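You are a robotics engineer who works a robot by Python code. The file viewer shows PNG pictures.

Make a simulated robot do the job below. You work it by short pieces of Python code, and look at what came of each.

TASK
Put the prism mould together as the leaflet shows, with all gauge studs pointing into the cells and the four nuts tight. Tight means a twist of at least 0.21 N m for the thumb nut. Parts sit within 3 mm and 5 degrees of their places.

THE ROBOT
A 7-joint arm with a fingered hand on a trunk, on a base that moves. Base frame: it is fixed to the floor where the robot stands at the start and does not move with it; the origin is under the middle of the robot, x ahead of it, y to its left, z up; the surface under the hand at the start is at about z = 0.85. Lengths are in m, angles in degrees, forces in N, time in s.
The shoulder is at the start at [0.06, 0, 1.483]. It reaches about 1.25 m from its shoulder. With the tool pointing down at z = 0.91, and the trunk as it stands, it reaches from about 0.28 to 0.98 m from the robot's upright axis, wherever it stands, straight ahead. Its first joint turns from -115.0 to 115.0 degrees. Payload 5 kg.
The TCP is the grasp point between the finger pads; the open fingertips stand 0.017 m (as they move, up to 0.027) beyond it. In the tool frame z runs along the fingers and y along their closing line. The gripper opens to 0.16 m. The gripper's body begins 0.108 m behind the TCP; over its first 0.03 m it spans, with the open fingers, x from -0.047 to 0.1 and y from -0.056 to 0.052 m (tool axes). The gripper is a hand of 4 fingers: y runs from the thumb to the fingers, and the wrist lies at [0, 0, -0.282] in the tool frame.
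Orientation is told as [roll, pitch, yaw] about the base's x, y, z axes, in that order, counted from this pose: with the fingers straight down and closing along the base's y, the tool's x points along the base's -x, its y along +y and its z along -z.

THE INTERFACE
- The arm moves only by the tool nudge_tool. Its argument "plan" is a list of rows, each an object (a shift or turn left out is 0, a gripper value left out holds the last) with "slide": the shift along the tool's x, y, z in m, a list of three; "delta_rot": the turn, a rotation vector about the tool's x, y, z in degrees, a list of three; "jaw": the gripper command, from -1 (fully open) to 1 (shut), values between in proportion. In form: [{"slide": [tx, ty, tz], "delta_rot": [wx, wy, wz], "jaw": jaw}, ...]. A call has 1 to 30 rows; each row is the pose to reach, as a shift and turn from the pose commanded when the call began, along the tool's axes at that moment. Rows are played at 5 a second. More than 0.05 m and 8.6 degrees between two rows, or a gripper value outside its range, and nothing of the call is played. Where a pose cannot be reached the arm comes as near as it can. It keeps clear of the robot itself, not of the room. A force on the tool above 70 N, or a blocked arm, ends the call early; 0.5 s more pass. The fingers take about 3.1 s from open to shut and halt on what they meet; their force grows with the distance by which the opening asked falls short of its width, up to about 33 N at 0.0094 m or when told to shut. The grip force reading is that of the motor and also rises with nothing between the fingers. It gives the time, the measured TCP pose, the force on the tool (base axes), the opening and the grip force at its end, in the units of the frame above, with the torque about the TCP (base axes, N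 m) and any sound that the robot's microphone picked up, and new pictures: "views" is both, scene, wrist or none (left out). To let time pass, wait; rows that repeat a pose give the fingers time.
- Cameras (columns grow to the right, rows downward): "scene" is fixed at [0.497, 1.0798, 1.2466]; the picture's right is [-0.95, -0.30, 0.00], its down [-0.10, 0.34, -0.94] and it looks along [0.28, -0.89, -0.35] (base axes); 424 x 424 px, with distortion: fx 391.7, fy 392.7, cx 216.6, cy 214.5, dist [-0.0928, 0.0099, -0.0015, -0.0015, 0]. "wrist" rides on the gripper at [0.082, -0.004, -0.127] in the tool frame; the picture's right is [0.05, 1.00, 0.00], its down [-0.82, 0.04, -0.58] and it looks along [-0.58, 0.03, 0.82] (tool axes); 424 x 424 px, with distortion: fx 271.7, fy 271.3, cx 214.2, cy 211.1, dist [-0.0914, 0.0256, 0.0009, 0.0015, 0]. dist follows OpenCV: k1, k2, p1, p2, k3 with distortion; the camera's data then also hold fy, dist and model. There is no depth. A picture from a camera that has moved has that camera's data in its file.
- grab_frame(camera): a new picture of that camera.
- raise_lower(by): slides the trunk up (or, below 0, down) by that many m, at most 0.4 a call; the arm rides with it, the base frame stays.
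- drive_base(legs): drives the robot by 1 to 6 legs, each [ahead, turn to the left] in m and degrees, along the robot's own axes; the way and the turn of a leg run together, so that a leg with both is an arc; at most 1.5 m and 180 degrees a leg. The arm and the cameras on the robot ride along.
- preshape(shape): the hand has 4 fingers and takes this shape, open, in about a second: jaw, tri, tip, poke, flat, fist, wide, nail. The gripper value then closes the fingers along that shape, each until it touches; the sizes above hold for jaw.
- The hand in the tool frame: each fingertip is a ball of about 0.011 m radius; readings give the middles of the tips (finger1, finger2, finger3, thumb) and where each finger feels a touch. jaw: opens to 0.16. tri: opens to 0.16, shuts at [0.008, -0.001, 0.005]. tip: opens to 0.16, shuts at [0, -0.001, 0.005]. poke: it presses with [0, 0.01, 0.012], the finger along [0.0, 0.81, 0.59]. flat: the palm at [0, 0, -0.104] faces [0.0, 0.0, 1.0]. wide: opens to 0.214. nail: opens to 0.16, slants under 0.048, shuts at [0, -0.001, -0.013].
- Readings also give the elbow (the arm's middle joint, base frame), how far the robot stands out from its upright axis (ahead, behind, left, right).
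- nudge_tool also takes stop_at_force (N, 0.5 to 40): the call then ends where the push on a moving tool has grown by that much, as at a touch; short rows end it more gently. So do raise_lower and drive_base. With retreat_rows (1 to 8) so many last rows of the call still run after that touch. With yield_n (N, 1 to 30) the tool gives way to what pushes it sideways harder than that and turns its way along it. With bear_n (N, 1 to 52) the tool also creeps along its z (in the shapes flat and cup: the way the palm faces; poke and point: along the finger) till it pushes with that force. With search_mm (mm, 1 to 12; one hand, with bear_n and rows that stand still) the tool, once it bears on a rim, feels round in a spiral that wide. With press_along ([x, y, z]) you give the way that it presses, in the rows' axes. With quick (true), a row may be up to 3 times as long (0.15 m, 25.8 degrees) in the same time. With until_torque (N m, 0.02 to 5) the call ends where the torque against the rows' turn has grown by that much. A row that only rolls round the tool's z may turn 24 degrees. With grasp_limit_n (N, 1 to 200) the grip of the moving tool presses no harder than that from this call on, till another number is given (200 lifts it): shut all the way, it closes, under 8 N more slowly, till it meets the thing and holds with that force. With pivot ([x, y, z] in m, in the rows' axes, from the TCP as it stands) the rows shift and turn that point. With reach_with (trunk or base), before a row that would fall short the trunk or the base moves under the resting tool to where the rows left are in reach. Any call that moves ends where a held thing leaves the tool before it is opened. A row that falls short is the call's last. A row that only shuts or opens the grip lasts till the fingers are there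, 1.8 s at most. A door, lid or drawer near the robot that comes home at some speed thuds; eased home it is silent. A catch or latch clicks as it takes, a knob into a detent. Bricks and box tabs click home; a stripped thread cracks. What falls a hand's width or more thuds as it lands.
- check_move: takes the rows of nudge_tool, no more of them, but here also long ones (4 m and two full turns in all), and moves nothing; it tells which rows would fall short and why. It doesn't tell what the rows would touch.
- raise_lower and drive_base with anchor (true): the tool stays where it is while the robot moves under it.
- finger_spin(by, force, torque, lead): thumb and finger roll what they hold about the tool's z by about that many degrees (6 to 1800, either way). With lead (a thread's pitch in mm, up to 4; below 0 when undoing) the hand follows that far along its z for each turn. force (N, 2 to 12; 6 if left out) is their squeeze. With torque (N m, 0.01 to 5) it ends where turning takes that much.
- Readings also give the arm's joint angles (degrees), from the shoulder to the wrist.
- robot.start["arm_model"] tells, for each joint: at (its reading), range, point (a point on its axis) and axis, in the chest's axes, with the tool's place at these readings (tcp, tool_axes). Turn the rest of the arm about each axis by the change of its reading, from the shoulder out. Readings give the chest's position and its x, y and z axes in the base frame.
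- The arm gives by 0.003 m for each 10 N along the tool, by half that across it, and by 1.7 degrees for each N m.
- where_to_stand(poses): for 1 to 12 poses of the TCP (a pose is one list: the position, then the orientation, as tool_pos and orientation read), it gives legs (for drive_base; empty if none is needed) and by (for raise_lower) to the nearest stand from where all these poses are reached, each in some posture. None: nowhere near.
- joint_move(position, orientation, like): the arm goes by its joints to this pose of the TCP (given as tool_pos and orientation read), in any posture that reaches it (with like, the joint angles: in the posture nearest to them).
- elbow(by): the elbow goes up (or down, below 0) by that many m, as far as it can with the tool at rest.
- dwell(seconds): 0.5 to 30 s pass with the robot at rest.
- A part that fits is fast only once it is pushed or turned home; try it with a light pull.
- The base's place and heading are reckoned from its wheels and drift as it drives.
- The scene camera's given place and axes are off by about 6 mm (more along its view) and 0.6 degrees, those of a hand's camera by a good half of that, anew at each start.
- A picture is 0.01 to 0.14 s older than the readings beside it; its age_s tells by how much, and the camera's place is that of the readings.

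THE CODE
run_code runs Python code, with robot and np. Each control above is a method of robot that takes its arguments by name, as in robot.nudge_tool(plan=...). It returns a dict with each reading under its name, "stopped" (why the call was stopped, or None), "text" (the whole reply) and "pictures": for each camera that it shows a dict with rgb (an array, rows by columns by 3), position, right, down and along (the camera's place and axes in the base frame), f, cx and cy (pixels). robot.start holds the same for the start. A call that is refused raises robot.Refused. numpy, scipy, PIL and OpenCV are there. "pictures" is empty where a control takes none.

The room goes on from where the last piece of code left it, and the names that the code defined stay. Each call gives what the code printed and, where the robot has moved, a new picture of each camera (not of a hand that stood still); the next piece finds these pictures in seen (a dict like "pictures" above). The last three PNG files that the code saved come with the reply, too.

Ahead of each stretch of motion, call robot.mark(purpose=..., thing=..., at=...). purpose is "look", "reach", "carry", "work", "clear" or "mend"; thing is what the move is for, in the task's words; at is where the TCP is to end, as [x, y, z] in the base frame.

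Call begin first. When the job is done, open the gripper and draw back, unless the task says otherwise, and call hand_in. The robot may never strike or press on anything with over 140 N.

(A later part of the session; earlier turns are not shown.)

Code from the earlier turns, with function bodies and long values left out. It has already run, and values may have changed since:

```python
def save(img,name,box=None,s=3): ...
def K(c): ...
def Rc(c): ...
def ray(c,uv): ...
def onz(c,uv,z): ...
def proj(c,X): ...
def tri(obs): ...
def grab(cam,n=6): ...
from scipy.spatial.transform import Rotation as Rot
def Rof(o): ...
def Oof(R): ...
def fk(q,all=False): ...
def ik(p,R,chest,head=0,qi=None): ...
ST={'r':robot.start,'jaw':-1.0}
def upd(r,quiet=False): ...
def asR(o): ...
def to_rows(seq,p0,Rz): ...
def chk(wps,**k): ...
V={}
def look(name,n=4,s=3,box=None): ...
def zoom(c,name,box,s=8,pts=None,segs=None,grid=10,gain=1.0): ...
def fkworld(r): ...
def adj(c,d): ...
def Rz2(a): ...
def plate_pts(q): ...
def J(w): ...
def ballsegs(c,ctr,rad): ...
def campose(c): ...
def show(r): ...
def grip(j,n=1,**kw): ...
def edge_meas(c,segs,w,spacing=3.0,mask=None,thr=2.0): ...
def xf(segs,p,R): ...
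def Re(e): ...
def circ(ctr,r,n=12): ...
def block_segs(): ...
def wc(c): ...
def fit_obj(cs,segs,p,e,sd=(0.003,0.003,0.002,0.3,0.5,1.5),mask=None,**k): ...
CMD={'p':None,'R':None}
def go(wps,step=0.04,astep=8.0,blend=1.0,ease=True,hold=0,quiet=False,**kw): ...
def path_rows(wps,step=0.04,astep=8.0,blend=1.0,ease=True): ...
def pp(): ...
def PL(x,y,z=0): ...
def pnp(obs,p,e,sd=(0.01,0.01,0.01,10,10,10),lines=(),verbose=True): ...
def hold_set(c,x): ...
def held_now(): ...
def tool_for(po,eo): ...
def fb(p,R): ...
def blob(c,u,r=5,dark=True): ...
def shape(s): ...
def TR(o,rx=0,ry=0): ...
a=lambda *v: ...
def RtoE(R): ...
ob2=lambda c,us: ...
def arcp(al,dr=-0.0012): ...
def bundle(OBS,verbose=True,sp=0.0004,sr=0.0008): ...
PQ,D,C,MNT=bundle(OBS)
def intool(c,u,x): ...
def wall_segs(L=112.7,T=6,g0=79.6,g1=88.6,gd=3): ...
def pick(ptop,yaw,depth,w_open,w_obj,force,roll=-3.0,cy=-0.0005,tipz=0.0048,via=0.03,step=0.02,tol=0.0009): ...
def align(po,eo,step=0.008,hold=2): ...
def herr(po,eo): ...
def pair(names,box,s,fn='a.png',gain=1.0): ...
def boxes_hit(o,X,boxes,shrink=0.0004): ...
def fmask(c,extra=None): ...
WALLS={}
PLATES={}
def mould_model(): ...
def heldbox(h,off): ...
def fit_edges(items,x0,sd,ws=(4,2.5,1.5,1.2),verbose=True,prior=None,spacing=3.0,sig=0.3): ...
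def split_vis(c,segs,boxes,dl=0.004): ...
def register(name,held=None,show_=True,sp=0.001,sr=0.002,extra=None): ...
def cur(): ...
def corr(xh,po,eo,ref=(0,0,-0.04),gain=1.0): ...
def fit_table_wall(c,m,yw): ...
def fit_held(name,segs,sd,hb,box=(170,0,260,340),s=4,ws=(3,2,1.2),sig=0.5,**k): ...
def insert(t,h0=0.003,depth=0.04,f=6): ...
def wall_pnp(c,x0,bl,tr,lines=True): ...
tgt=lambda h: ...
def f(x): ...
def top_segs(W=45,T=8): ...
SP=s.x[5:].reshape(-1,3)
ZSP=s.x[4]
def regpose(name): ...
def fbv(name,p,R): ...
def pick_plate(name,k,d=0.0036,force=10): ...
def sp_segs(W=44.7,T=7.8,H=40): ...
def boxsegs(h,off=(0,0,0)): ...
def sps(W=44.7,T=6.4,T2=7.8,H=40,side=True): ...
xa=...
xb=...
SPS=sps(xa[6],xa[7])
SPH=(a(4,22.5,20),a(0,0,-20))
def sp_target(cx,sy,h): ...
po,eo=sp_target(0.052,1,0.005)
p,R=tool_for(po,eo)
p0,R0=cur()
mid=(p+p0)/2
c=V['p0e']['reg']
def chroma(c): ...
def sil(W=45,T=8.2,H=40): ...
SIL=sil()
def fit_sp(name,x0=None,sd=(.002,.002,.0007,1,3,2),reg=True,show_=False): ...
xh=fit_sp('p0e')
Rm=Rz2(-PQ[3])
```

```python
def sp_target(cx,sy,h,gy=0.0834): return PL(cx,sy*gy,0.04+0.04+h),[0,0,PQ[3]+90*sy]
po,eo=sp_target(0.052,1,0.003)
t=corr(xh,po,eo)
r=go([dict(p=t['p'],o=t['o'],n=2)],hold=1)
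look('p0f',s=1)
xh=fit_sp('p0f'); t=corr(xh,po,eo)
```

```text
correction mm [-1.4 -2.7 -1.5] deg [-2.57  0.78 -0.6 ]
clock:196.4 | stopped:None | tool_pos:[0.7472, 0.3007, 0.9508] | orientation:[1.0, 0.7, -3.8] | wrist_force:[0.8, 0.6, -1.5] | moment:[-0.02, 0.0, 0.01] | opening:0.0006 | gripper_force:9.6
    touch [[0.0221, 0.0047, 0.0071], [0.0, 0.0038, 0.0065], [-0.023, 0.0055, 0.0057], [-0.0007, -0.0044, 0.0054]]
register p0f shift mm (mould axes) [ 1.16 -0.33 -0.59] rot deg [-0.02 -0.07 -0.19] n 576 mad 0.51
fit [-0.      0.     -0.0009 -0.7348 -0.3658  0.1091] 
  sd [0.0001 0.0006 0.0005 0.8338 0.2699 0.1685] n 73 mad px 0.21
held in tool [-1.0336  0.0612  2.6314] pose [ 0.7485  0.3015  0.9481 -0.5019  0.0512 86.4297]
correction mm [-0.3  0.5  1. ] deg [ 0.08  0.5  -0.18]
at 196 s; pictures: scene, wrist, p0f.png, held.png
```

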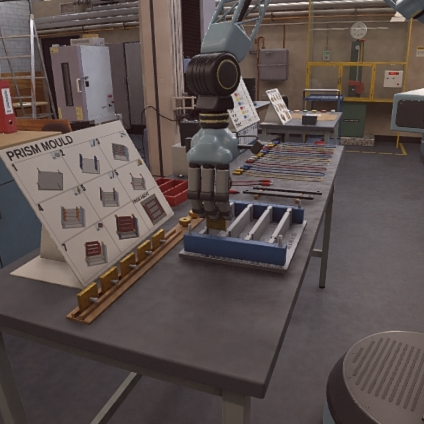

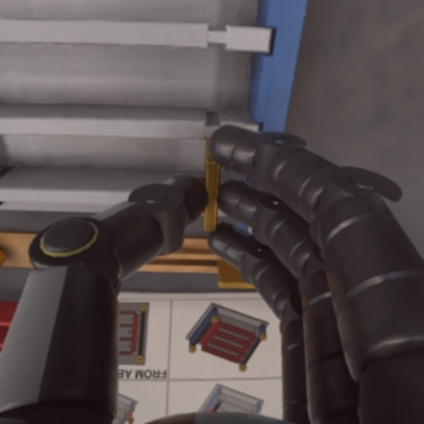

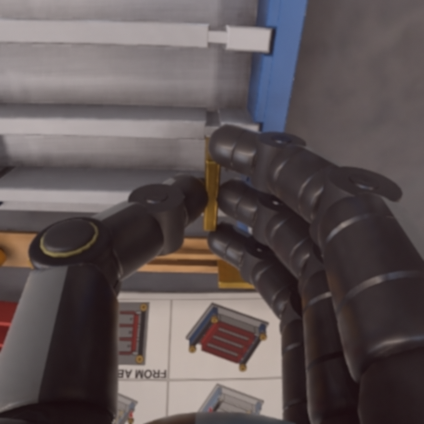

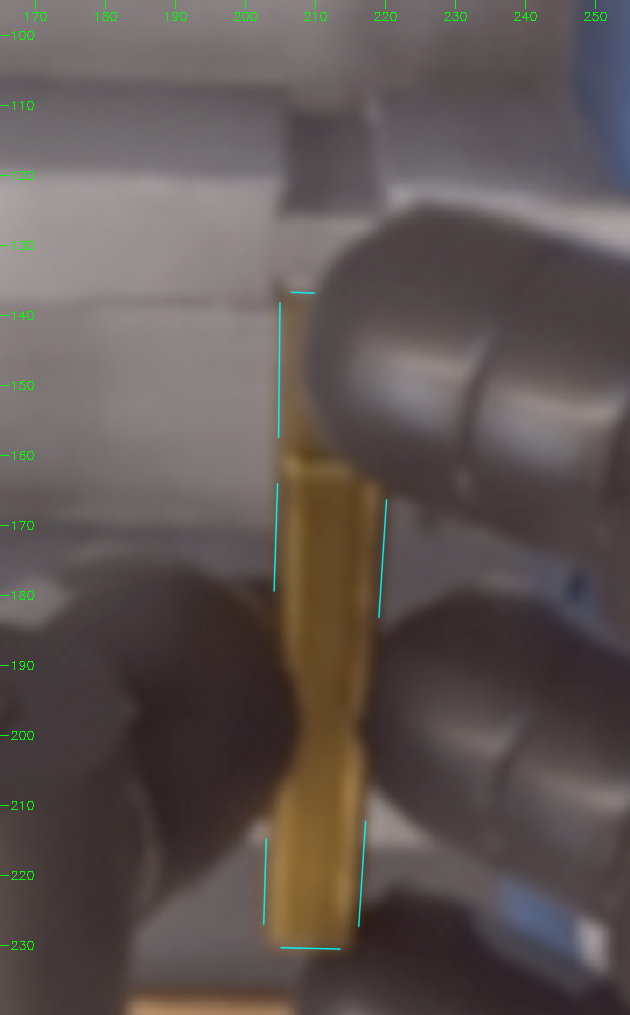

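```python
pt=CMD['p']+Rz2(PQ[3])@a(-0.3,0.5,0)
r=go([dict(p=pt+a(0,0,-2),step=0.002),dict(d=a(0,0,-6),step=0.003),dict(d=a(0,0,-18),step=0.005)],stop_at_force=3.5)
pp()
look('p0g',s=3)
```

```text
clock:198.5 | stopped:None | tool_pos:[0.7463, 0.3008, 0.925] | orientation:[1.1, 0.7, -3.6] | wrist_force:[1.2, 0.1, -1.2] | moment:[-0.01, -0.03, 0.0] | opening:0.0001 | gripper_force:9.8
    touch [[0.0224, 0.005, 0.0077], [-0.0006, 0.0052, 0.0071], [-0.0228, 0.0047, 0.0055], [0.0003, -0.0025, 0.006]]
pose [0.747  0.3012 0.9251] [-5.39 -2.87 43.27]  cmd [0.7465 0.3014 0.9252] [-4.72 -1.27 90.02]
at 198 s; pictures: scene, wrist, p0g.png
```

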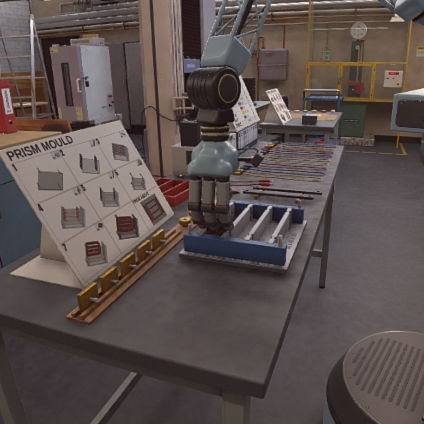

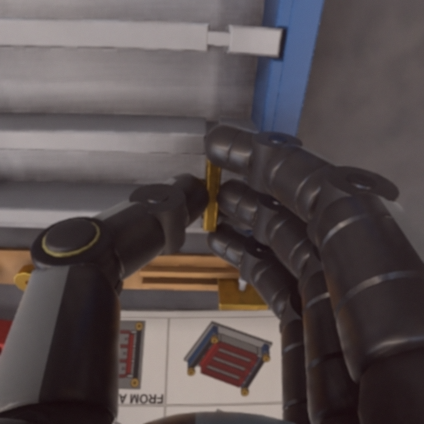

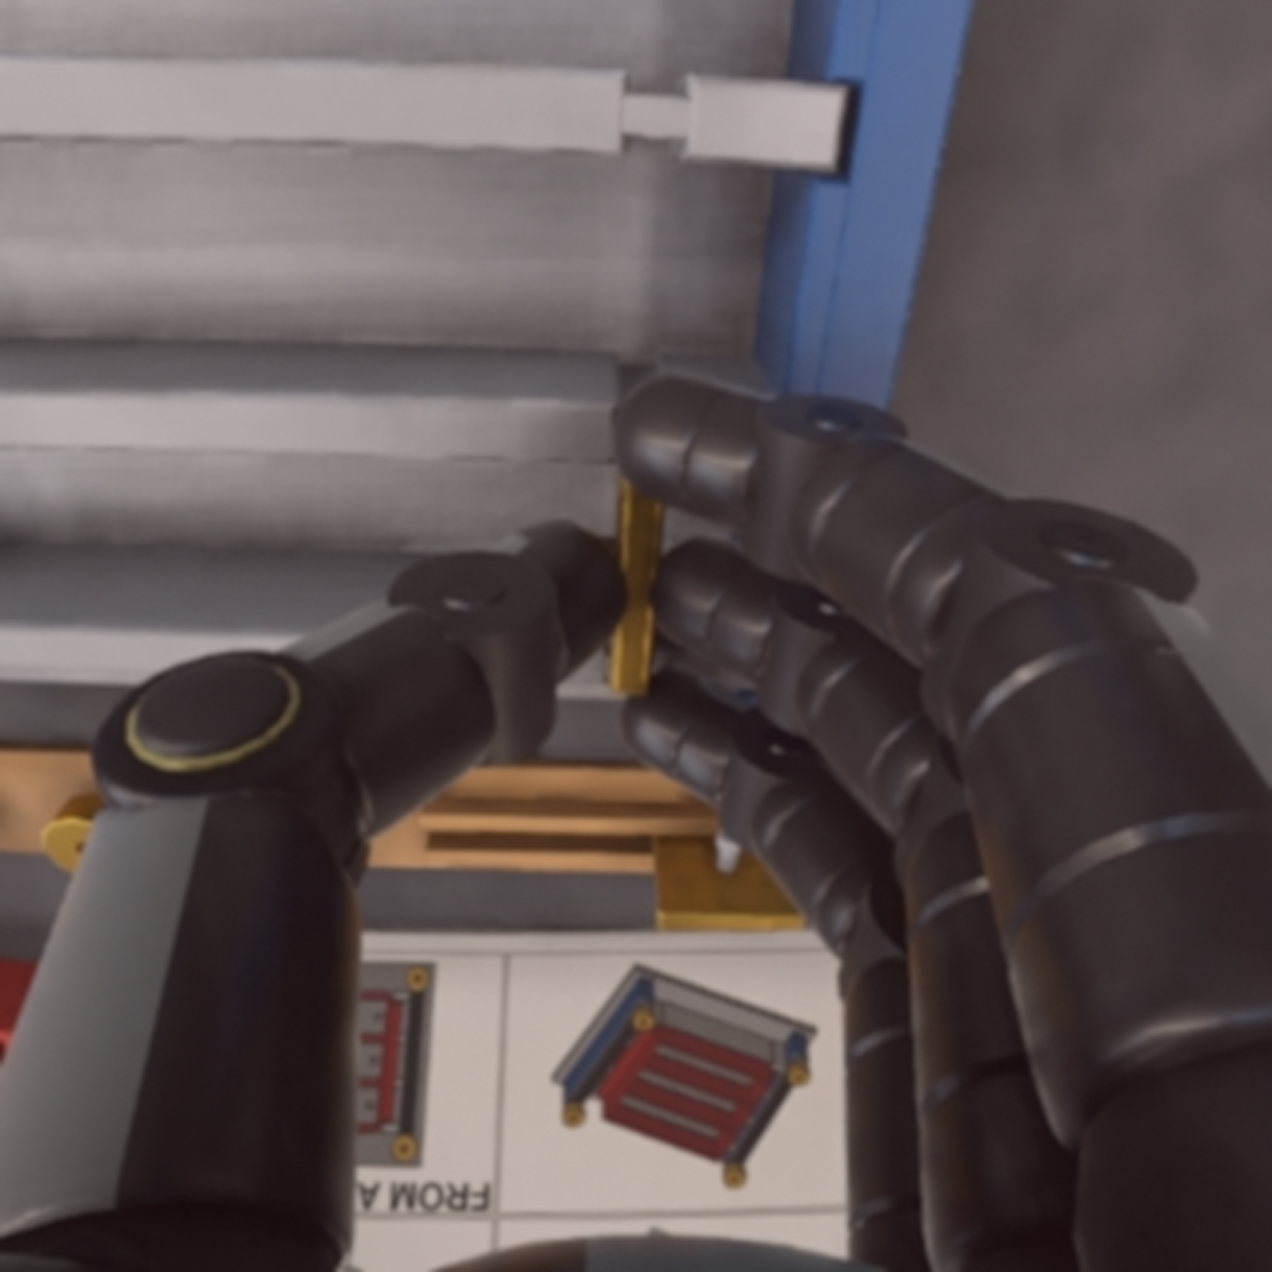

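```python
R0=np.diag([-1.,1,-1])
pp()
# which globals do my helpers depend on?
import types
used=set()
def names(co):
    s=set(co.co_names)
    for k in co.co_consts:
        if isinstance(k,types.CodeType): s|=names(k)
    return s
for n,f_ in list(globals().items()):
    if isinstance(f_,types.FunctionType) and f_.__globals__ is globals():
        for m in names(f_.__code__):
            if m in globals() and not isinstance(globals()[m],(types.FunctionType,types.ModuleType,type)): used.add((m,n))
from collections import defaultdict
dd=defaultdict(list)
for m,n in used: dd[m].append(n)
for m in sorted(dd): print(m,dd[m][:8])
```

```text
pose [0.747  0.3012 0.9251] [ 1.13  0.64 -3.7 ]  cmd [0.7465 0.3014 0.9252] [ 1.33  0.69 -3.94]
AX ['fk']
BOFF ['mould_model']
CAMP ['campose']
CMD ['fbv', 'fb', 'pp', 'corr', 'path_rows', 'go']
LINES ['bundle']
LOG ['go']
MNT ['wc']
PLATES ['mould_model']
PO ['f']
PQ ['register', 'PL', 'mould_model', 'herr', 'sp_target', 'corr']
PT ['fk']
R0 ['Rof', 'Oof']
RCAM ['campose']
RNG ['ik']
RT0 ['fk']
Rr ['arcp']
SIL ['fit_sp']
SP ['pick_plate']
SPH ['fit_sp']
ST ['fit_held', 'look', 'shape', 'tool_for', 'path_rows', 'held_now', 'go', 'chk']
T0 ['fk']
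T0a ['arcp']
TIPOBS ['bundle']
V ['fit_held', 'regpose', 'look', 'bundle', 'register', 'pair', 'fit_sp']
WALLS ['mould_model']
WS ['fit_table_wall', 'mould_model']
ZSP ['pick_plate']
ZT ['fit_table_wall']
a0 ['arcp']
q0 ['fk']
robot ['shape', 'grab', 'go', 'chk', 'grip', 'cur']
x ['ik', 'bundle', 'pnp']
at 198 s; pictures: none, as the robot has not moved
```

```python
robot.mark(purpose='clear',thing='stud plate 1',at=(CMD['p']+[0,0,0.02]).tolist())
r=go([dict(d=[0,0,0],jaw=J(0.018),n=1)],hold=1)
print(r['text'][:400])
look('p0h',s=1)
c=register('p0h',show_=False)
ctr=PL(0.052,0.0834,0.04); Rp=Rz2(PQ[3]+90)
zoom(c,'a.png',(150,110,280,250),7,segs=xf(top_segs(45,8),ctr,Rp),gain=1.2)
```

```text
clock:200.4 | stopped:None | tool_pos:[0.7464, 0.301, 0.9248] | orientation:[1.1, 0.7, -3.6] | wrist_force:[-0.2, -0.4, 0.2] | moment:[-0.02, 0.01, 0.01] | opening:0.0174 | gripper_force:0.0
    mean force [0.2, -0.08, -0.04]
clock: 200.4
tool_pos: [0.7464, 0.301, 0.9248]
orientation: [1.1, 0.7, -3.6]
wrist_force: [-0.2, -0.4, 0.2]
mean force: [0.2, -0.08, -0.04]
moment: [-0.02, 0.01, 0.01]
opening: 0.0174
gripper_force: 0.0
shape: jaw
fingertips: [[0.0294, 0.0187, 0.0065], [0.0001, 0.0204, 0.0063], [-0.0302, 0.0193, 0.0066], [0.0001, -0.0211, 0.0046]]
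joint angles: [-33.5, 51.0, 24.7, 105.6, -35.8, 31.2, -25.3]
elbow:
register p0h shift mm (mould axes) [-0.66  0.26 -1.1 ] rot deg [ 0.09  0.02 -0.23] n 521 mad 0.39
at 200 s; pictures: scene, wrist, p0h.png, a.png
```

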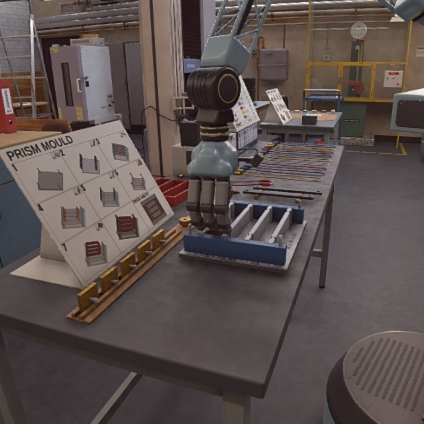

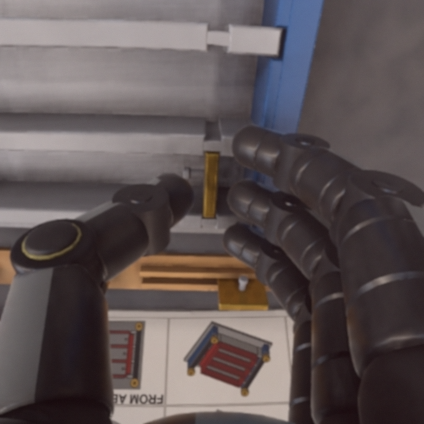

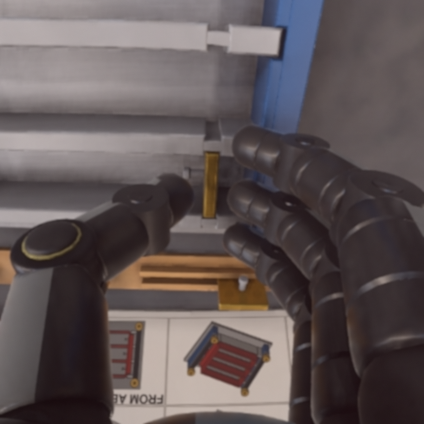

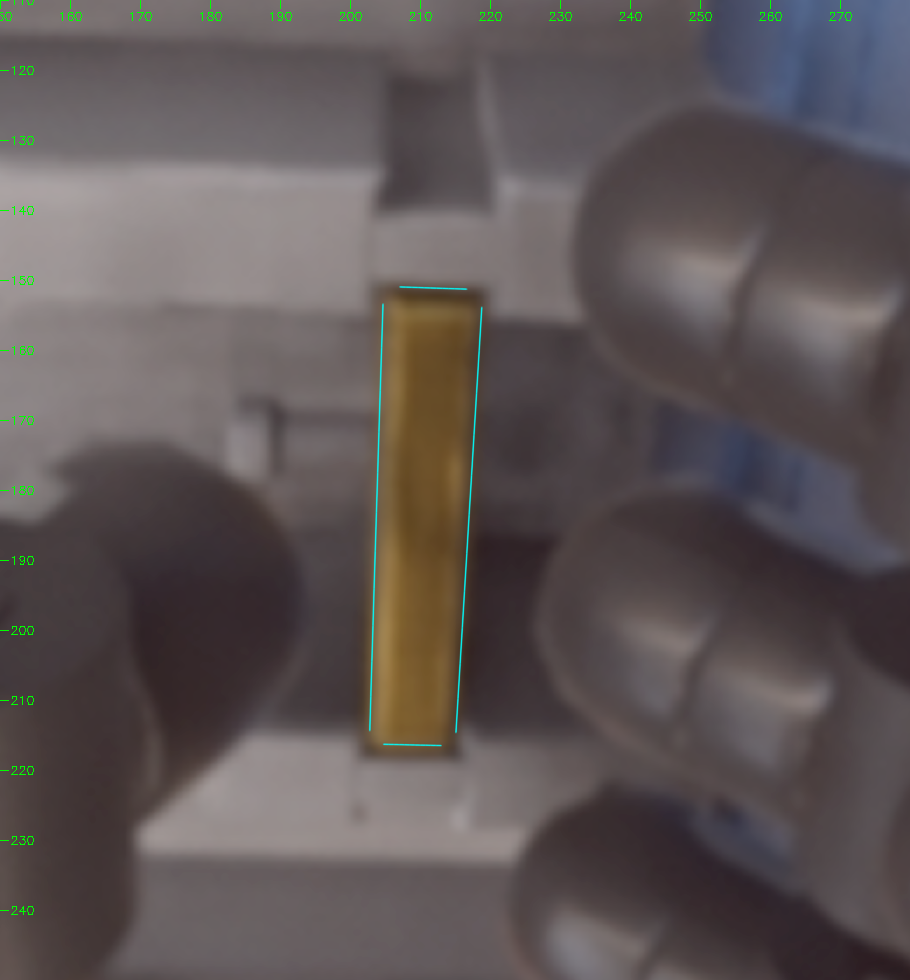

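```python
PLATES[0]=(ctr,Rp)
def to_rack(k,zmid=0.962):
    Rt=TR([0,0,SP[k,2]-90],-5); ph=np.r_[SP[k,:2],0.936]
    robot.mark(purpose='reach',thing='stud plate %d'%(k+1),at=[float(SP[k,0]),float(SP[k,1]),0.899])
    pa,Ra=CMD['p'].copy(),CMD['R'].copy()
    from scipy.spatial.transform import Slerp
    sl=Slerp([0,1],Rot.from_matrix([Ra,Rt]))
    m1=pa+(ph-pa)*0.06; m1[2]=0.952
    m2=pa+(ph-pa)*0.6; m2[2]=zmid
    return go([dict(p=m1,o=sl(0.04).as_matrix(),step=0.018),dict(p=m2,o=sl(0.65).as_matrix(),step=0.03),dict(p=ph,o=Rt,step=0.025)],hold=1)
def fit_rack(name,k,nxt=True):
    c=wc(V[name]); segs=[]
    S=top_segs(45,6.3)
    best=None
    for dx in (-0.002,0,0.002):
        for dy in (-0.002,0,0.002):
            x=fit_edges([(lambda x:c,lambda x:xf(S,np.r_[x[:2],ZSP],Rz2(x[2])),None)],SP[k]+[dx,dy,0],[.003,.003,1.5],spacing=1.5,ws=(3,2,1.2),verbose=False)
            m=edge_meas(c,xf(S,np.r_[x[:2],ZSP],Rz2(x[2])),0.8,1.5)
            if len(m):
                Sx=xf(S,np.r_[x[:2],ZSP],Rz2(x[2]))[m[:,0].astype(int)]; X=Sx[:,0]+m[:,1:2]*(Sx[:,1]-Sx[:,0]); e=((proj(c,X)-m[:,2:4])*m[:,4:6]).sum(1)
                sc_=np.sum(m[:,6]*np.exp(-e**2/0.2))
                if best is None or sc_>best[0]: best=(sc_,x)
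    print('rack fit',k,SP[k],'->',best[1],'score',best[0].round(1)); SP[k]=best[1]
    segs=list(xf(S,np.r_[SP[k,:2],ZSP],Rz2(SP[k,2])))
    if k<5: segs+=list(xf(S,np.r_[SP[k+1,:2],ZSP],Rz2(SP[k+1,2])))
    zoom(c,'rack.png',(160,10,270,230),5,segs=segs,gain=1.1)
r=to_rack(1)
look('p1a',s=1)
fit_rack('p1a',1)
```

```text
clock:203.9 | stopped:None | tool_pos:[0.878, 0.3289, 0.9352] | orientation:[4.9, -0.1, -94.0] | wrist_force:[0.0, -0.6, 0.6] | moment:[0.02, 0.0, 0.0] | opening:0.0175 | gripper_force:0.1
rack fit 1 [ 0.8794  0.3297 -4.0684] -> [ 0.8767  0.3283 -4.2805] score 72.5
at 204 s; pictures: scene, wrist, p1a.png, rack.png
```

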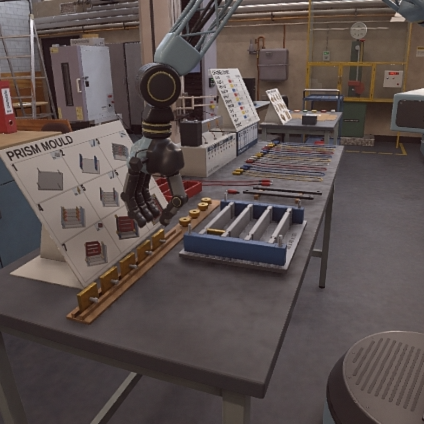

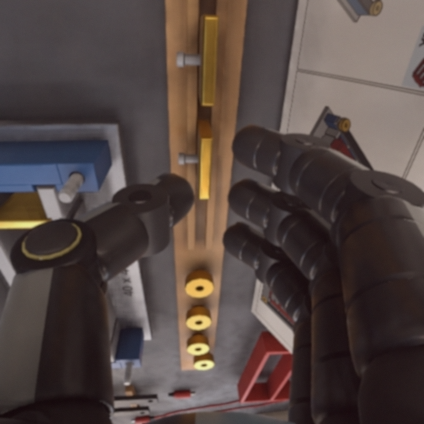

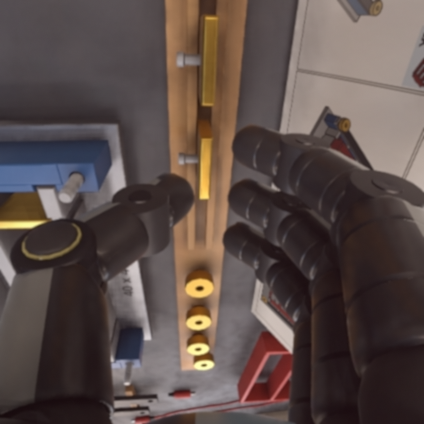

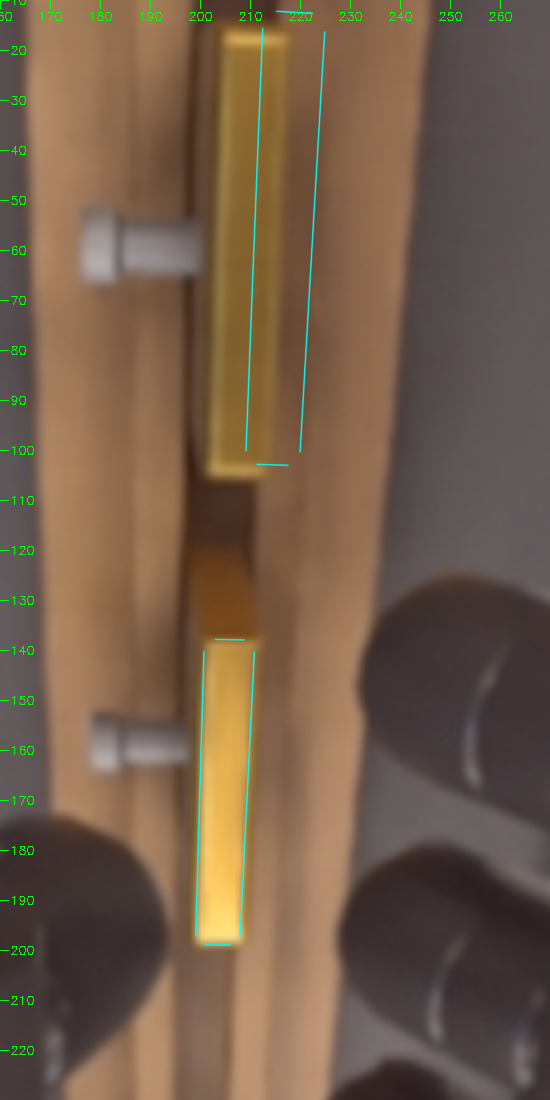

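```python
SP[2,:2]+=[-0.003,-0.001]; SP[3:,:2]+=[-0.001,-0.0005]
def pick_plate(name,k,d=0.0036,roll=-2):
    Rt=TR([0,0,SP[k,2]-90],roll); pt=np.r_[SP[k,:2],ZSP-d]-Rt@np.array([-0.0003,0.0,0.0052])
    t=fbv(name,pt,Rt)
    r=go([dict(p=t['p']+[0,0,0.014],o=t['o'],jaw=J(0.018),step=0.012),dict(p=t['p'],step=0.006)],hold=1,quiet=True)
    p,R=cur(); e=Rt.T@(pt-p); print('grasp error (tool, mm)',(e*1000).round(1),Oof(R).round(2),r['wrist_force'])
    return e,r
def take_plate(name,k,cx,sy):
    e,r=pick_plate(name,k)
    if np.abs(e).max()>0.0022 or np.linalg.norm(r['wrist_force'])>3: print('CHECK'); look('chk',box=(130,100,300,330),s=4); return None
    r=grip(1.0,1,grasp_limit_n=10)
    print(r['fingertips'])
    robot.mark(purpose='carry',thing='stud plate %d'%(k+1),at=PL(cx,sy*0.0834,0.059).tolist())
    r=go([dict(d=[0,0,0.012],step=0.006),dict(d=[0,0,0.045],step=0.015)])
    look('lift',s=1)
    ST['held']=(a(-0.5,0.2,1.8),TR([0,0,-90],-1.5).T)
    return fit_sp('lift',reg=False,sd=(.002,.002,.0007,1,3,2))
x_=take_plate('p1a',1,0,1)
```

```text
grasp error (tool, mm) [-0.7 -0.7 -0.3] [  2.27  -0.07 -93.96] [-0.1, -0.5, -0.7]
clock:206.8 | stopped:None | tool_pos:[0.8774, 0.3286, 0.8999] | orientation:[2.3, -0.1, -93.9] | wrist_force:[-0.2, -0.3, 0.9] | moment:[0.02, -0.01, 0.0] | opening:0.0009 | gripper_force:6.6
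    mean force [0.01, 0.26, 0.35]
    touch [[0.0234, 0.0032, 0.0063], [-0.0002, 0.005, 0.0073], [-0.0231, 0.0042, 0.0061], [-0.0003, -0.0038, 0.0053]]
[[0.0303, 0.0074, 0.0074], [-0.0001, 0.0124, 0.007], [-0.0298, 0.0099, 0.0064], [0.0003, -0.0151, 0.0046]]
clock:208.5 | stopped:None | tool_pos:[0.8783, 0.3296, 0.9557] | orientation:[2.3, -0.1, -93.9] | wrist_force:[0.0, 0.1, -0.7] | moment:[0.01, -0.02, 0.0] | opening:0.0009 | gripper_force:9.9
    touch [[0.023, 0.0024, 0.0064], [0.0001, 0.0033, 0.0063], [-0.0216, 0.0043, 0.0053], [0.0001, -0.0043, 0.0046]]
fit [-0.0005 -0.0008  0.0005 -0.1504 -5.4807  1.9337] 
  sd [0.0001 0.0005 0.0005 0.8466 0.2951 0.1817] n 72 mad px 0.22
held in tool [-1.3294 -0.3114  1.3149] pose [ 0.8779  0.3284  0.9552 -0.2046 -6.203  -2.1558]
at 209 s; pictures: scene, wrist, lift.png, held.png
```

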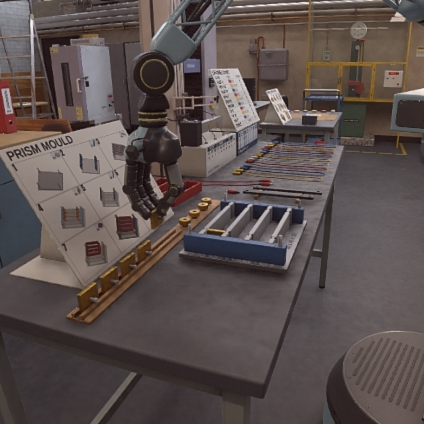

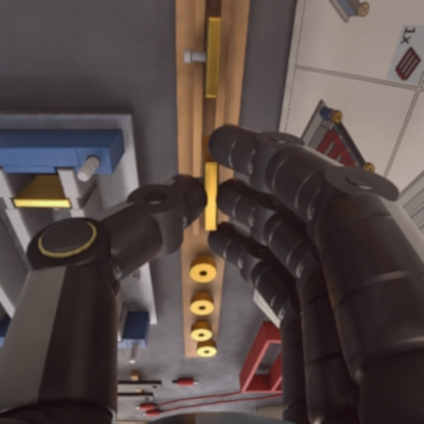

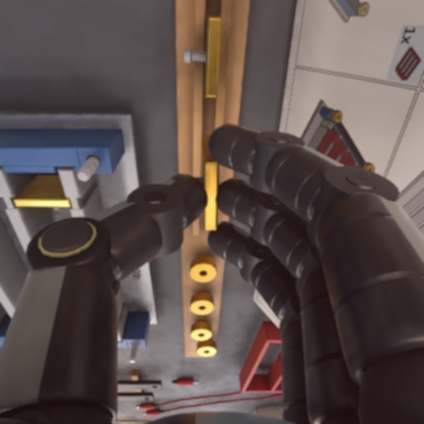

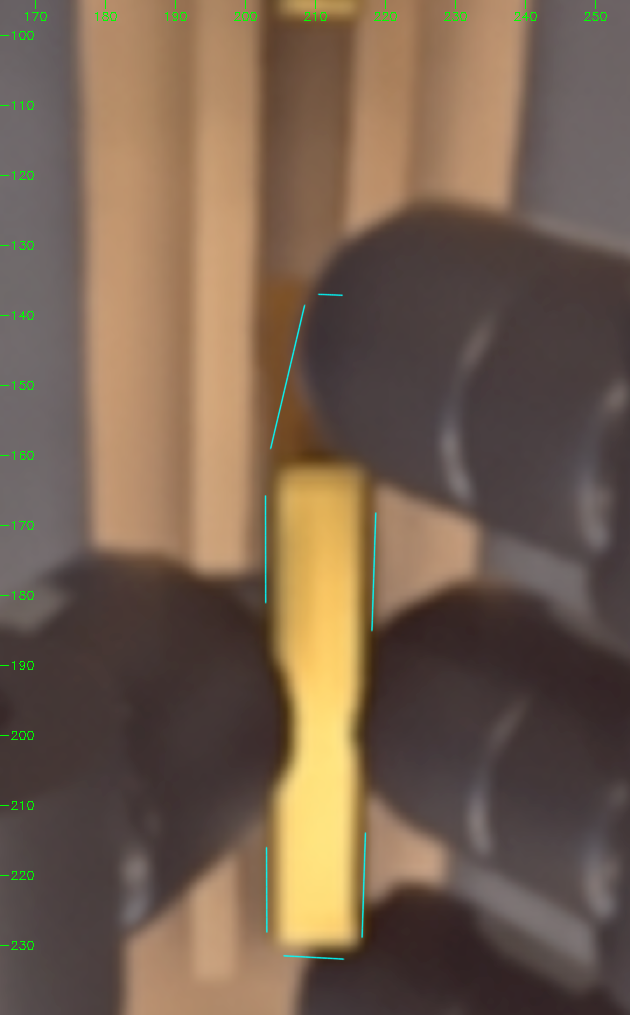

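```python
from scipy.ndimage import map_coordinates,gaussian_filter1d
from scipy.optimize import least_squares
SIN=np.array([a(1,0,0),a(1,0,0),a(-1,0,0),a(-1,0,0),a(0,1,0),a(1,0,0),a(0,0,1)])
def signed_fit(c,img,segs,ins,pose,sd,ws=(4,2.5,1.5),spacing=1.2,sig=0.5,thr=1.5):
    sd=np.array(sd,float); d=np.zeros(len(sd))
    for w in ws:
        p,R=pose(d); M=[]; ss=np.arange(-w-1,w+1.01,0.25)
        for (A,B),I in zip(segs,ins):
            ua,ub=proj(c,xf([A,B],p,R)); n=max(1,int(np.linalg.norm(ua-ub)/spacing)); tg=(ub-ua)/np.linalg.norm(ub-ua); nn=np.array([-tg[1],tg[0]])
            for t_ in (np.arange(n)+.5)/n:
                X=A+t_*(B-A); u,ui=proj(c,xf([X,X+I],p,R)); n_=nn*np.sign((ui-u)@nn)
                pts=u[None,None]+ss[:,None,None]*n_+np.array([-.7,0,.7])[None,:,None]*tg
                pr=map_coordinates(img,[pts[...,1],pts[...,0]],order=1,mode='nearest').mean(1); g=gaussian_filter1d(pr,2.0,order=1,mode='nearest')*4
                pk=[k for k in range(4,len(ss)-4) if g[k]>=g[k-1] and g[k]>g[k+1] and g[k]>thr]
                if not pk: continue
                k=max(pk,key=lambda k:g[k]*np.exp(-.5*(ss[k]/(w+.3))**2)); dd=ss[k]+.125*(g[k-1]-g[k+1])/(g[k-1]-2*g[k]+g[k+1])
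                M.append((*X,*(u+dd*n_),*n_,min(1,g[k]/10)))
        M=np.array(M)
        def res(z):
            p,R=pose(z*sd); e=((proj(c,xf(M[:,:3],p,R))-M[:,3:5])*M[:,5:7]).sum(1)
            e=np.sign(e)*0.7*np.sqrt(np.log1p((e/0.7)**2))
            return np.r_[e*M[:,7]/sig,z]
        d=least_squares(res,d/sd).x*sd
    return d,len(M)
HELD0=(a(-0.8,0.0,1.7),TR([0,0,-90],-1.5).T)
def fit_sp(name,sd=(.0015,.0015,.0005,0.7,3,2),reg=True,show_=False):
    c=register(name,held=heldbox(*SPH),show_=show_) if reg else wc(V[name])
    pc,Rcm=campose(V[name]); c0=wc(V[name])
    po=pc+Rcm@HELD0[0]; Rh=Rcm@HELD0[1]; Rd=Rc(c).T@Rc(c0); po=c['position']+Rd@(po-c0['position']); Rh=Rd@Rh
    def pose(d): return po+Rh@d[:3],Rh@Re(d[3:])
    d,n=signed_fit(c,chroma(c)['rgb'][...,0].astype(float),SIL,SIN,pose,sd)
    p,R=pose(d); x=np.r_[p,RtoE(R)]
    ST['held']=(Rcm.T@(c0['position']+Rd.T@(x[:3]-c['position'])-pc),Rcm.T@Rd.T@Re(x[3:]))
    zoom(c,'held.png',(165,95,255,240),7,segs=xf(SIL,p,R),gain=1.2); print('d',(d*[1e3,1e3,1e3,1,1,1]).round(2),n,'pose',x)
    return x
x_=fit_sp('p0f',reg=False)
x_=fit_sp('lift',reg=False)
```

```text
d [ 0.08 -0.49 -0.59 -0.54 -0.53  0.32] 73 pose [ 0.7475  0.3022  0.9489  0.2289 -0.0046 86.6392]
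d [-0.17 -0.41  0.49 -0.01  1.01  1.92] 74 pose [ 0.8781  0.3285  0.9553 -0.0665  0.2853 -2.1743]
at 209 s; pictures: held.png
```

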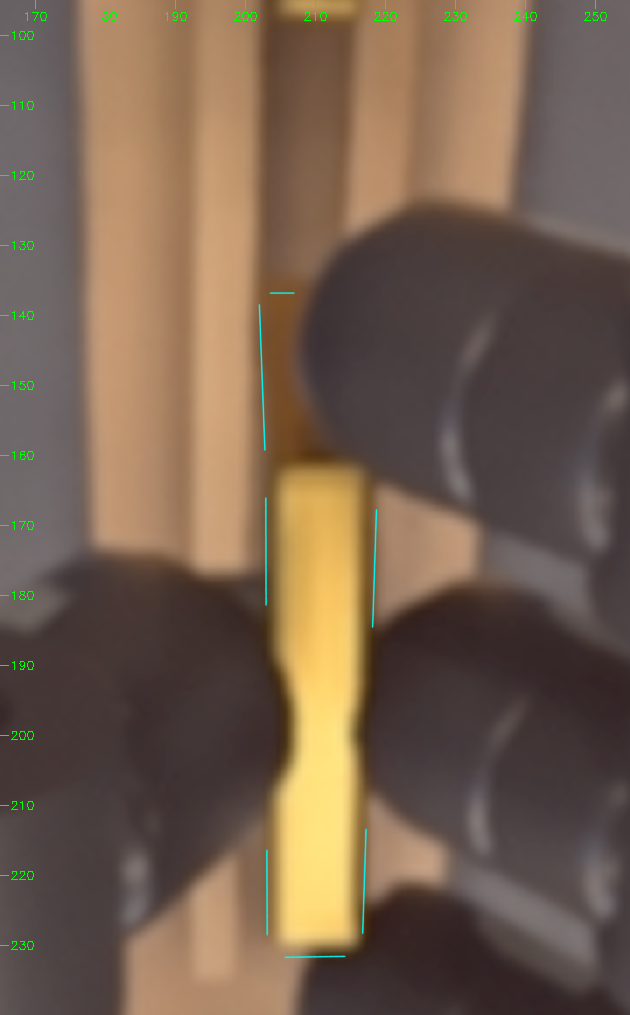

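```python
from scipy.spatial.transform import Slerp
def carry_sp(cx,sy,zmid=0.977,h=0.004):
    po,eo=sp_target(cx,sy,h); p,R=tool_for(po,eo)
    pa,Ra=CMD['p'].copy(),CMD['R'].copy(); sl=Slerp([0,1],Rot.from_matrix([Ra,R]))
    m1=pa+(p-pa)*0.2; m1[2]=zmid; m2=pa+(p-pa)*0.8; m2[2]=zmid-0.002
    r=go([dict(p=m1,o=sl(0.2).as_matrix()),dict(p=m2,o=sl(0.85).as_matrix()),dict(p=p,o=R,step=0.018)],step=0.03,hold=1)
    look('hov',s=1); xh=fit_sp('hov')
    return xh,corr(xh,*sp_target(cx,sy,0.002))
xh,t=carry_sp(0,1)
```

```text
clock:211.5 | stopped:None | tool_pos:[0.6962, 0.3062, 0.9509] | orientation:[2.5, 0.1, -5.8] | wrist_force:[1.2, -0.4, -1.4] | moment:[0.02, -0.06, -0.01] | opening:0.0004 | gripper_force:9.9
    touch [[0.0233, 0.0026, 0.0069], [0.0005, 0.0037, 0.0057], [-0.0221, 0.0051, 0.006], [0.0002, -0.0042, 0.0048]]
register hov shift mm (mould axes) [0.3  1.47 0.89] rot deg [ 0.04  0.02 -0.07] n 575 mad 0.4
d [-0.29 -0.17  0.04 -0.35 -0.08  1.63] 74 pose [ 0.697   0.3069  0.9493 -0.3662 -1.0569 85.8242]
correction mm [-0.4 -2.2 -1.2] deg [-1.03  0.44  0.43]
at 212 s; pictures: scene, wrist, hov.png, held.png
```

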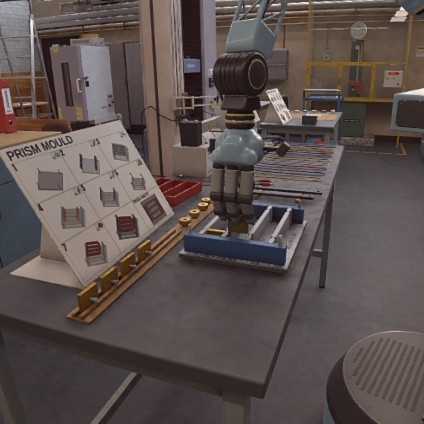

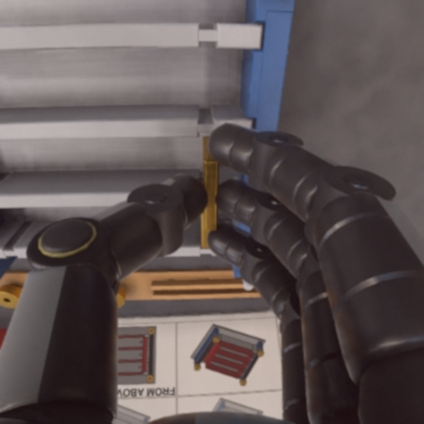

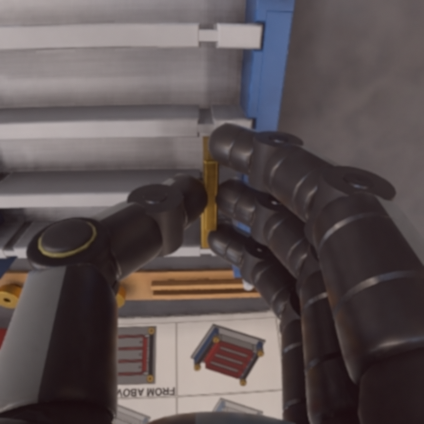

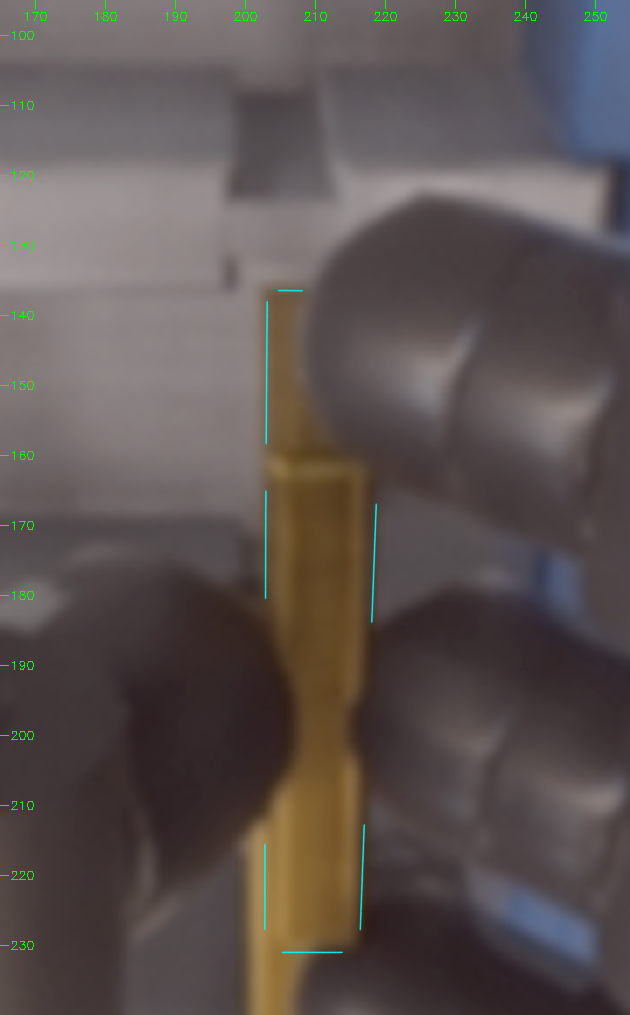

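```python
def put_sp(t,k,cx,sy,depth=26.5):
    r=go([dict(p=t['p'],o=t['o'],n=3),dict(d=a(0,0,-2),step=0.002),dict(d=a(0,0,-6),step=0.003),dict(d=a(0,0,-depth+8),step=0.005)],stop_at_force=3.5)
    if r['stopped']: look('chk',s=3); return False
    robot.mark(purpose='clear',thing='stud plate %d'%(k+1),at=(CMD['p']+[0,0,0.02]).tolist())
    r=go([dict(d=[0,0,0],jaw=J(0.018),n=1)],hold=1)
    look('seat',s=1); c=register('seat',show_=False)
    ctr=PL(cx,sy*0.0834,0.04); Rp=Rz2(PQ[3]+90*sy); PLATES[k]=(ctr,Rp)
    zoom(c,'a.png',(150,110,280,250),6,segs=xf(top_segs(45,8),ctr,Rp),gain=1.2); return True
put_sp(t,1,0,1)
```

```text
clock:214.2 | stopped:None | tool_pos:[0.6949, 0.3036, 0.9219] | orientation:[1.5, 0.4, -5.2] | wrist_force:[0.6, 0.3, -0.3] | moment:[0.02, -0.05, -0.04] | opening:0.0 | gripper_force:10.5
    touch [[0.0222, 0.0034, 0.0062], [0.0002, 0.0042, 0.007], [-0.0225, 0.0055, 0.0053], [0.0004, -0.0043, 0.0061]]
clock:216.0 | stopped:None | tool_pos:[0.6947, 0.3039, 0.9218] | orientation:[1.5, 0.4, -5.2] | wrist_force:[0.0, -0.5, -0.6] | moment:[-0.01, -0.02, -0.03] | opening:0.0185 | gripper_force:0.0
    mean force [0.27, 0.12, -0.41]
register seat shift mm (mould axes) [ 0.62  0.52 -0.35] rot deg [-0.    0.13 -0.03] n 568 mad 0.5
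at 216 s; pictures: scene, wrist, seat.png, a.png
```

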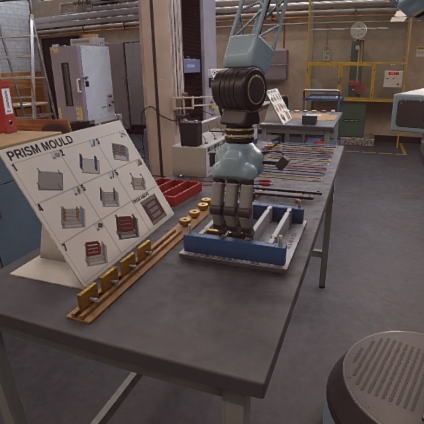

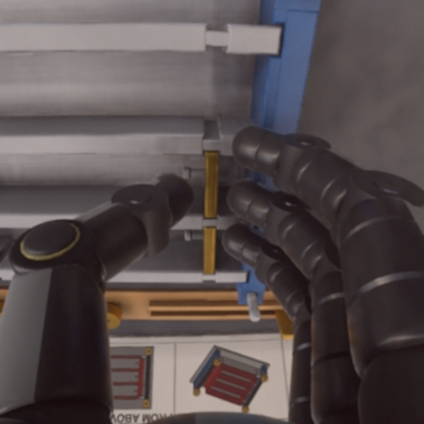

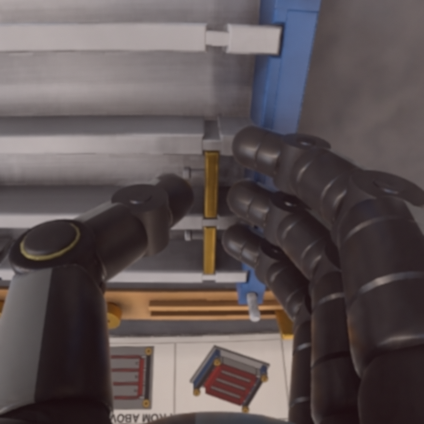

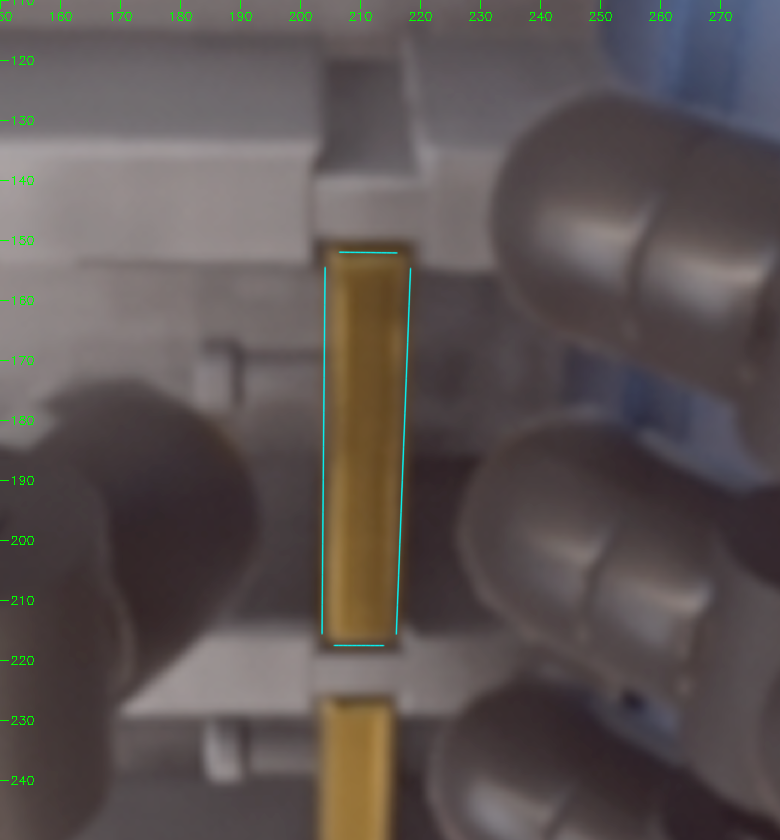

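```python
def to_rack(k,zmid=0.962):
    Rt=TR([0,0,SP[k,2]-90],-2); ph=np.r_[SP[k,:2],0.934]
    robot.mark(purpose='reach',thing='stud plate %d'%(k+1),at=[float(SP[k,0]),float(SP[k,1]),0.899])
    pa,Ra=CMD['p'].copy(),CMD['R'].copy()
    sl=Slerp([0,1],Rot.from_matrix([Ra,Rt]))
    m1=pa+(ph-pa)*0.03; m1[2]=0.953
    m2=pa+(ph-pa)*0.7; m2[2]=zmid
    return go([dict(p=m1,o=sl(0.03).as_matrix(),step=0.018),dict(p=m2,o=sl(0.75).as_matrix(),step=0.035),dict(p=ph,o=Rt,step=0.025)],hold=1)
r=to_rack(2)
look('p2a',s=1)
fit_rack('p2a',2)
```

```text
clock:219.5 | stopped:None | tool_pos:[0.8808, 0.3931, 0.9347] | orientation:[2.0, 0.0, -94.0] | wrist_force:[1.3, 0.5, 0.4] | moment:[-0.02, -0.02, 0.0] | opening:0.0188 | gripper_force:0.1
rack fit 2 [ 0.8826  0.3931 -3.8731] -> [ 0.8826  0.3936 -4.1801] score 70.3
at 219 s; pictures: scene, wrist, p2a.png, rack.png
```

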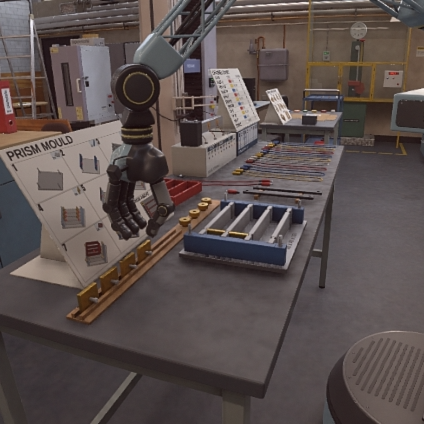

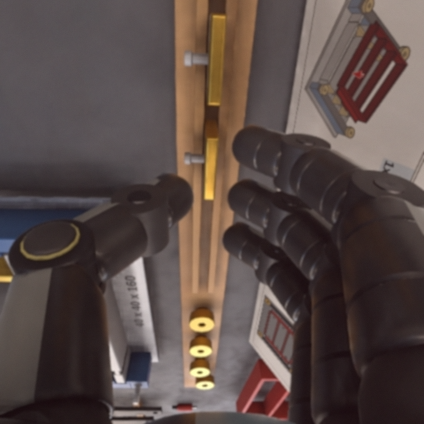

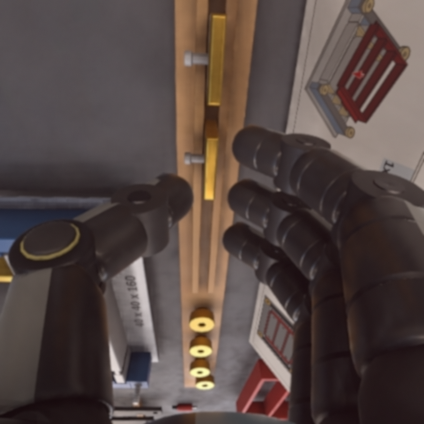

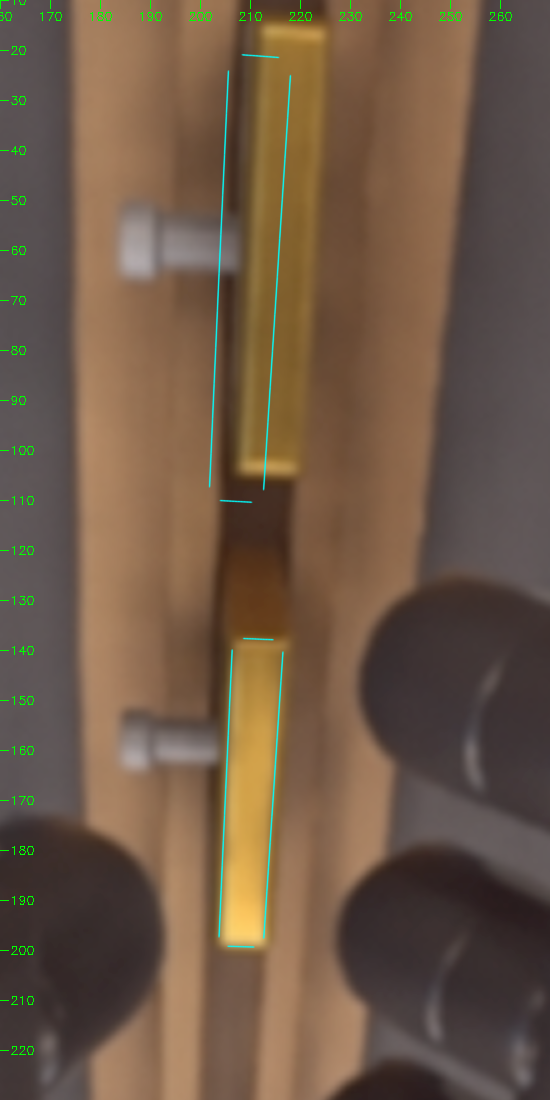

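```python
SP[3]=[0.8872,0.4578,-4.1]; SP[4]=[0.8918,0.5216,-4.1]; SP[5]=[0.8964,0.5854,-4.1]
def take_carry(name,k,cx,sy,zmid=0.977):
    e,r=pick_plate(name,k)
    if np.abs(e).max()>0.0022 or np.linalg.norm(r['wrist_force'])>3: print('CHECK'); look('chk',box=(130,100,300,330),s=4); return None,None
    r=grip(1.0,1,grasp_limit_n=10)
    if len(r.get('touch',[]))<3: print('CHECK grip'); look('chk',box=(130,100,300,330),s=4); return None,None
    robot.mark(purpose='carry',thing='stud plate %d'%(k+1),at=PL(cx,sy*0.0834,0.057).tolist())
    ST['held']=(HELD0[0].copy(),HELD0[1]@Rz2(1.0))
    po,eo=sp_target(cx,sy,0.0045); p,R=tool_for(po,eo)
    pa,Ra=CMD['p'].copy(),CMD['R'].copy(); sl=Slerp([0,1],Rot.from_matrix([Ra,R]))
    m1=pa+(p-pa)*0.2; m1[2]=zmid; m2=pa+(p-pa)*0.85; m2[2]=zmid-0.002
    r=go([dict(d=[0,0,0.012],step=0.006),dict(d=[0,0,0.04],step=0.015),dict(p=m1,o=sl(0.2).as_matrix()),dict(p=m2,o=sl(0.88).as_matrix()),dict(p=p,o=R,step=0.018)],step=0.032,hold=1)
    look('hov',s=1); xh=fit_sp('hov')
    return xh,corr(xh,*sp_target(cx,sy,0.002))
xh,t=take_carry('p2a',2,-0.052,1)
```

```text
grasp error (tool, mm) [ 0.3 -0.2 -0.9] [  2.22   0.06 -94.33] [0.2, -0.1, -0.3]
clock:222.3 | stopped:None | tool_pos:[0.882, 0.3931, 0.8982] | orientation:[2.2, 0.1, -94.3] | wrist_force:[-0.3, 1.1, 1.5] | moment:[0.01, 0.06, 0.01] | opening:0.004 | gripper_force:6.5
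    mean force [0.03, 0.06, 0.46]
    touch [None, [0.0002, 0.0031, 0.0068], [-0.0233, 0.0031, 0.0059], [0.0002, -0.0132, 0.0106]]
clock:226.4 | stopped:None | tool_pos:[0.643, 0.3112, 0.9521] | orientation:[1.6, 0.1, -4.9] | wrist_force:[0.1, -0.6, -1.6] | moment:[-0.01, -0.05, 0.0] | opening:0.0024 | gripper_force:9.8
    touch [[0.0222, 0.0035, 0.005], [-0.0002, 0.0034, 0.0076], [-0.0235, 0.0029, 0.0064], [-0.0004, -0.0066, 0.0062]]
register hov shift mm (mould axes) [-0.19  1.47 -1.14] rot deg [ 0.04 -0.08 -0.  ] n 598 mad 0.27
d [-0.94 -0.08  0.03 -0.46 -1.31 -0.73] 72 pose [ 0.6443  0.3105  0.9497 -0.5335 -1.4028 84.3157]
correction mm [ 0.2 -2.7 -1.6] deg [-1.35  0.65  1.94]
at 226 s; pictures: scene, wrist, hov.png, held.png
```

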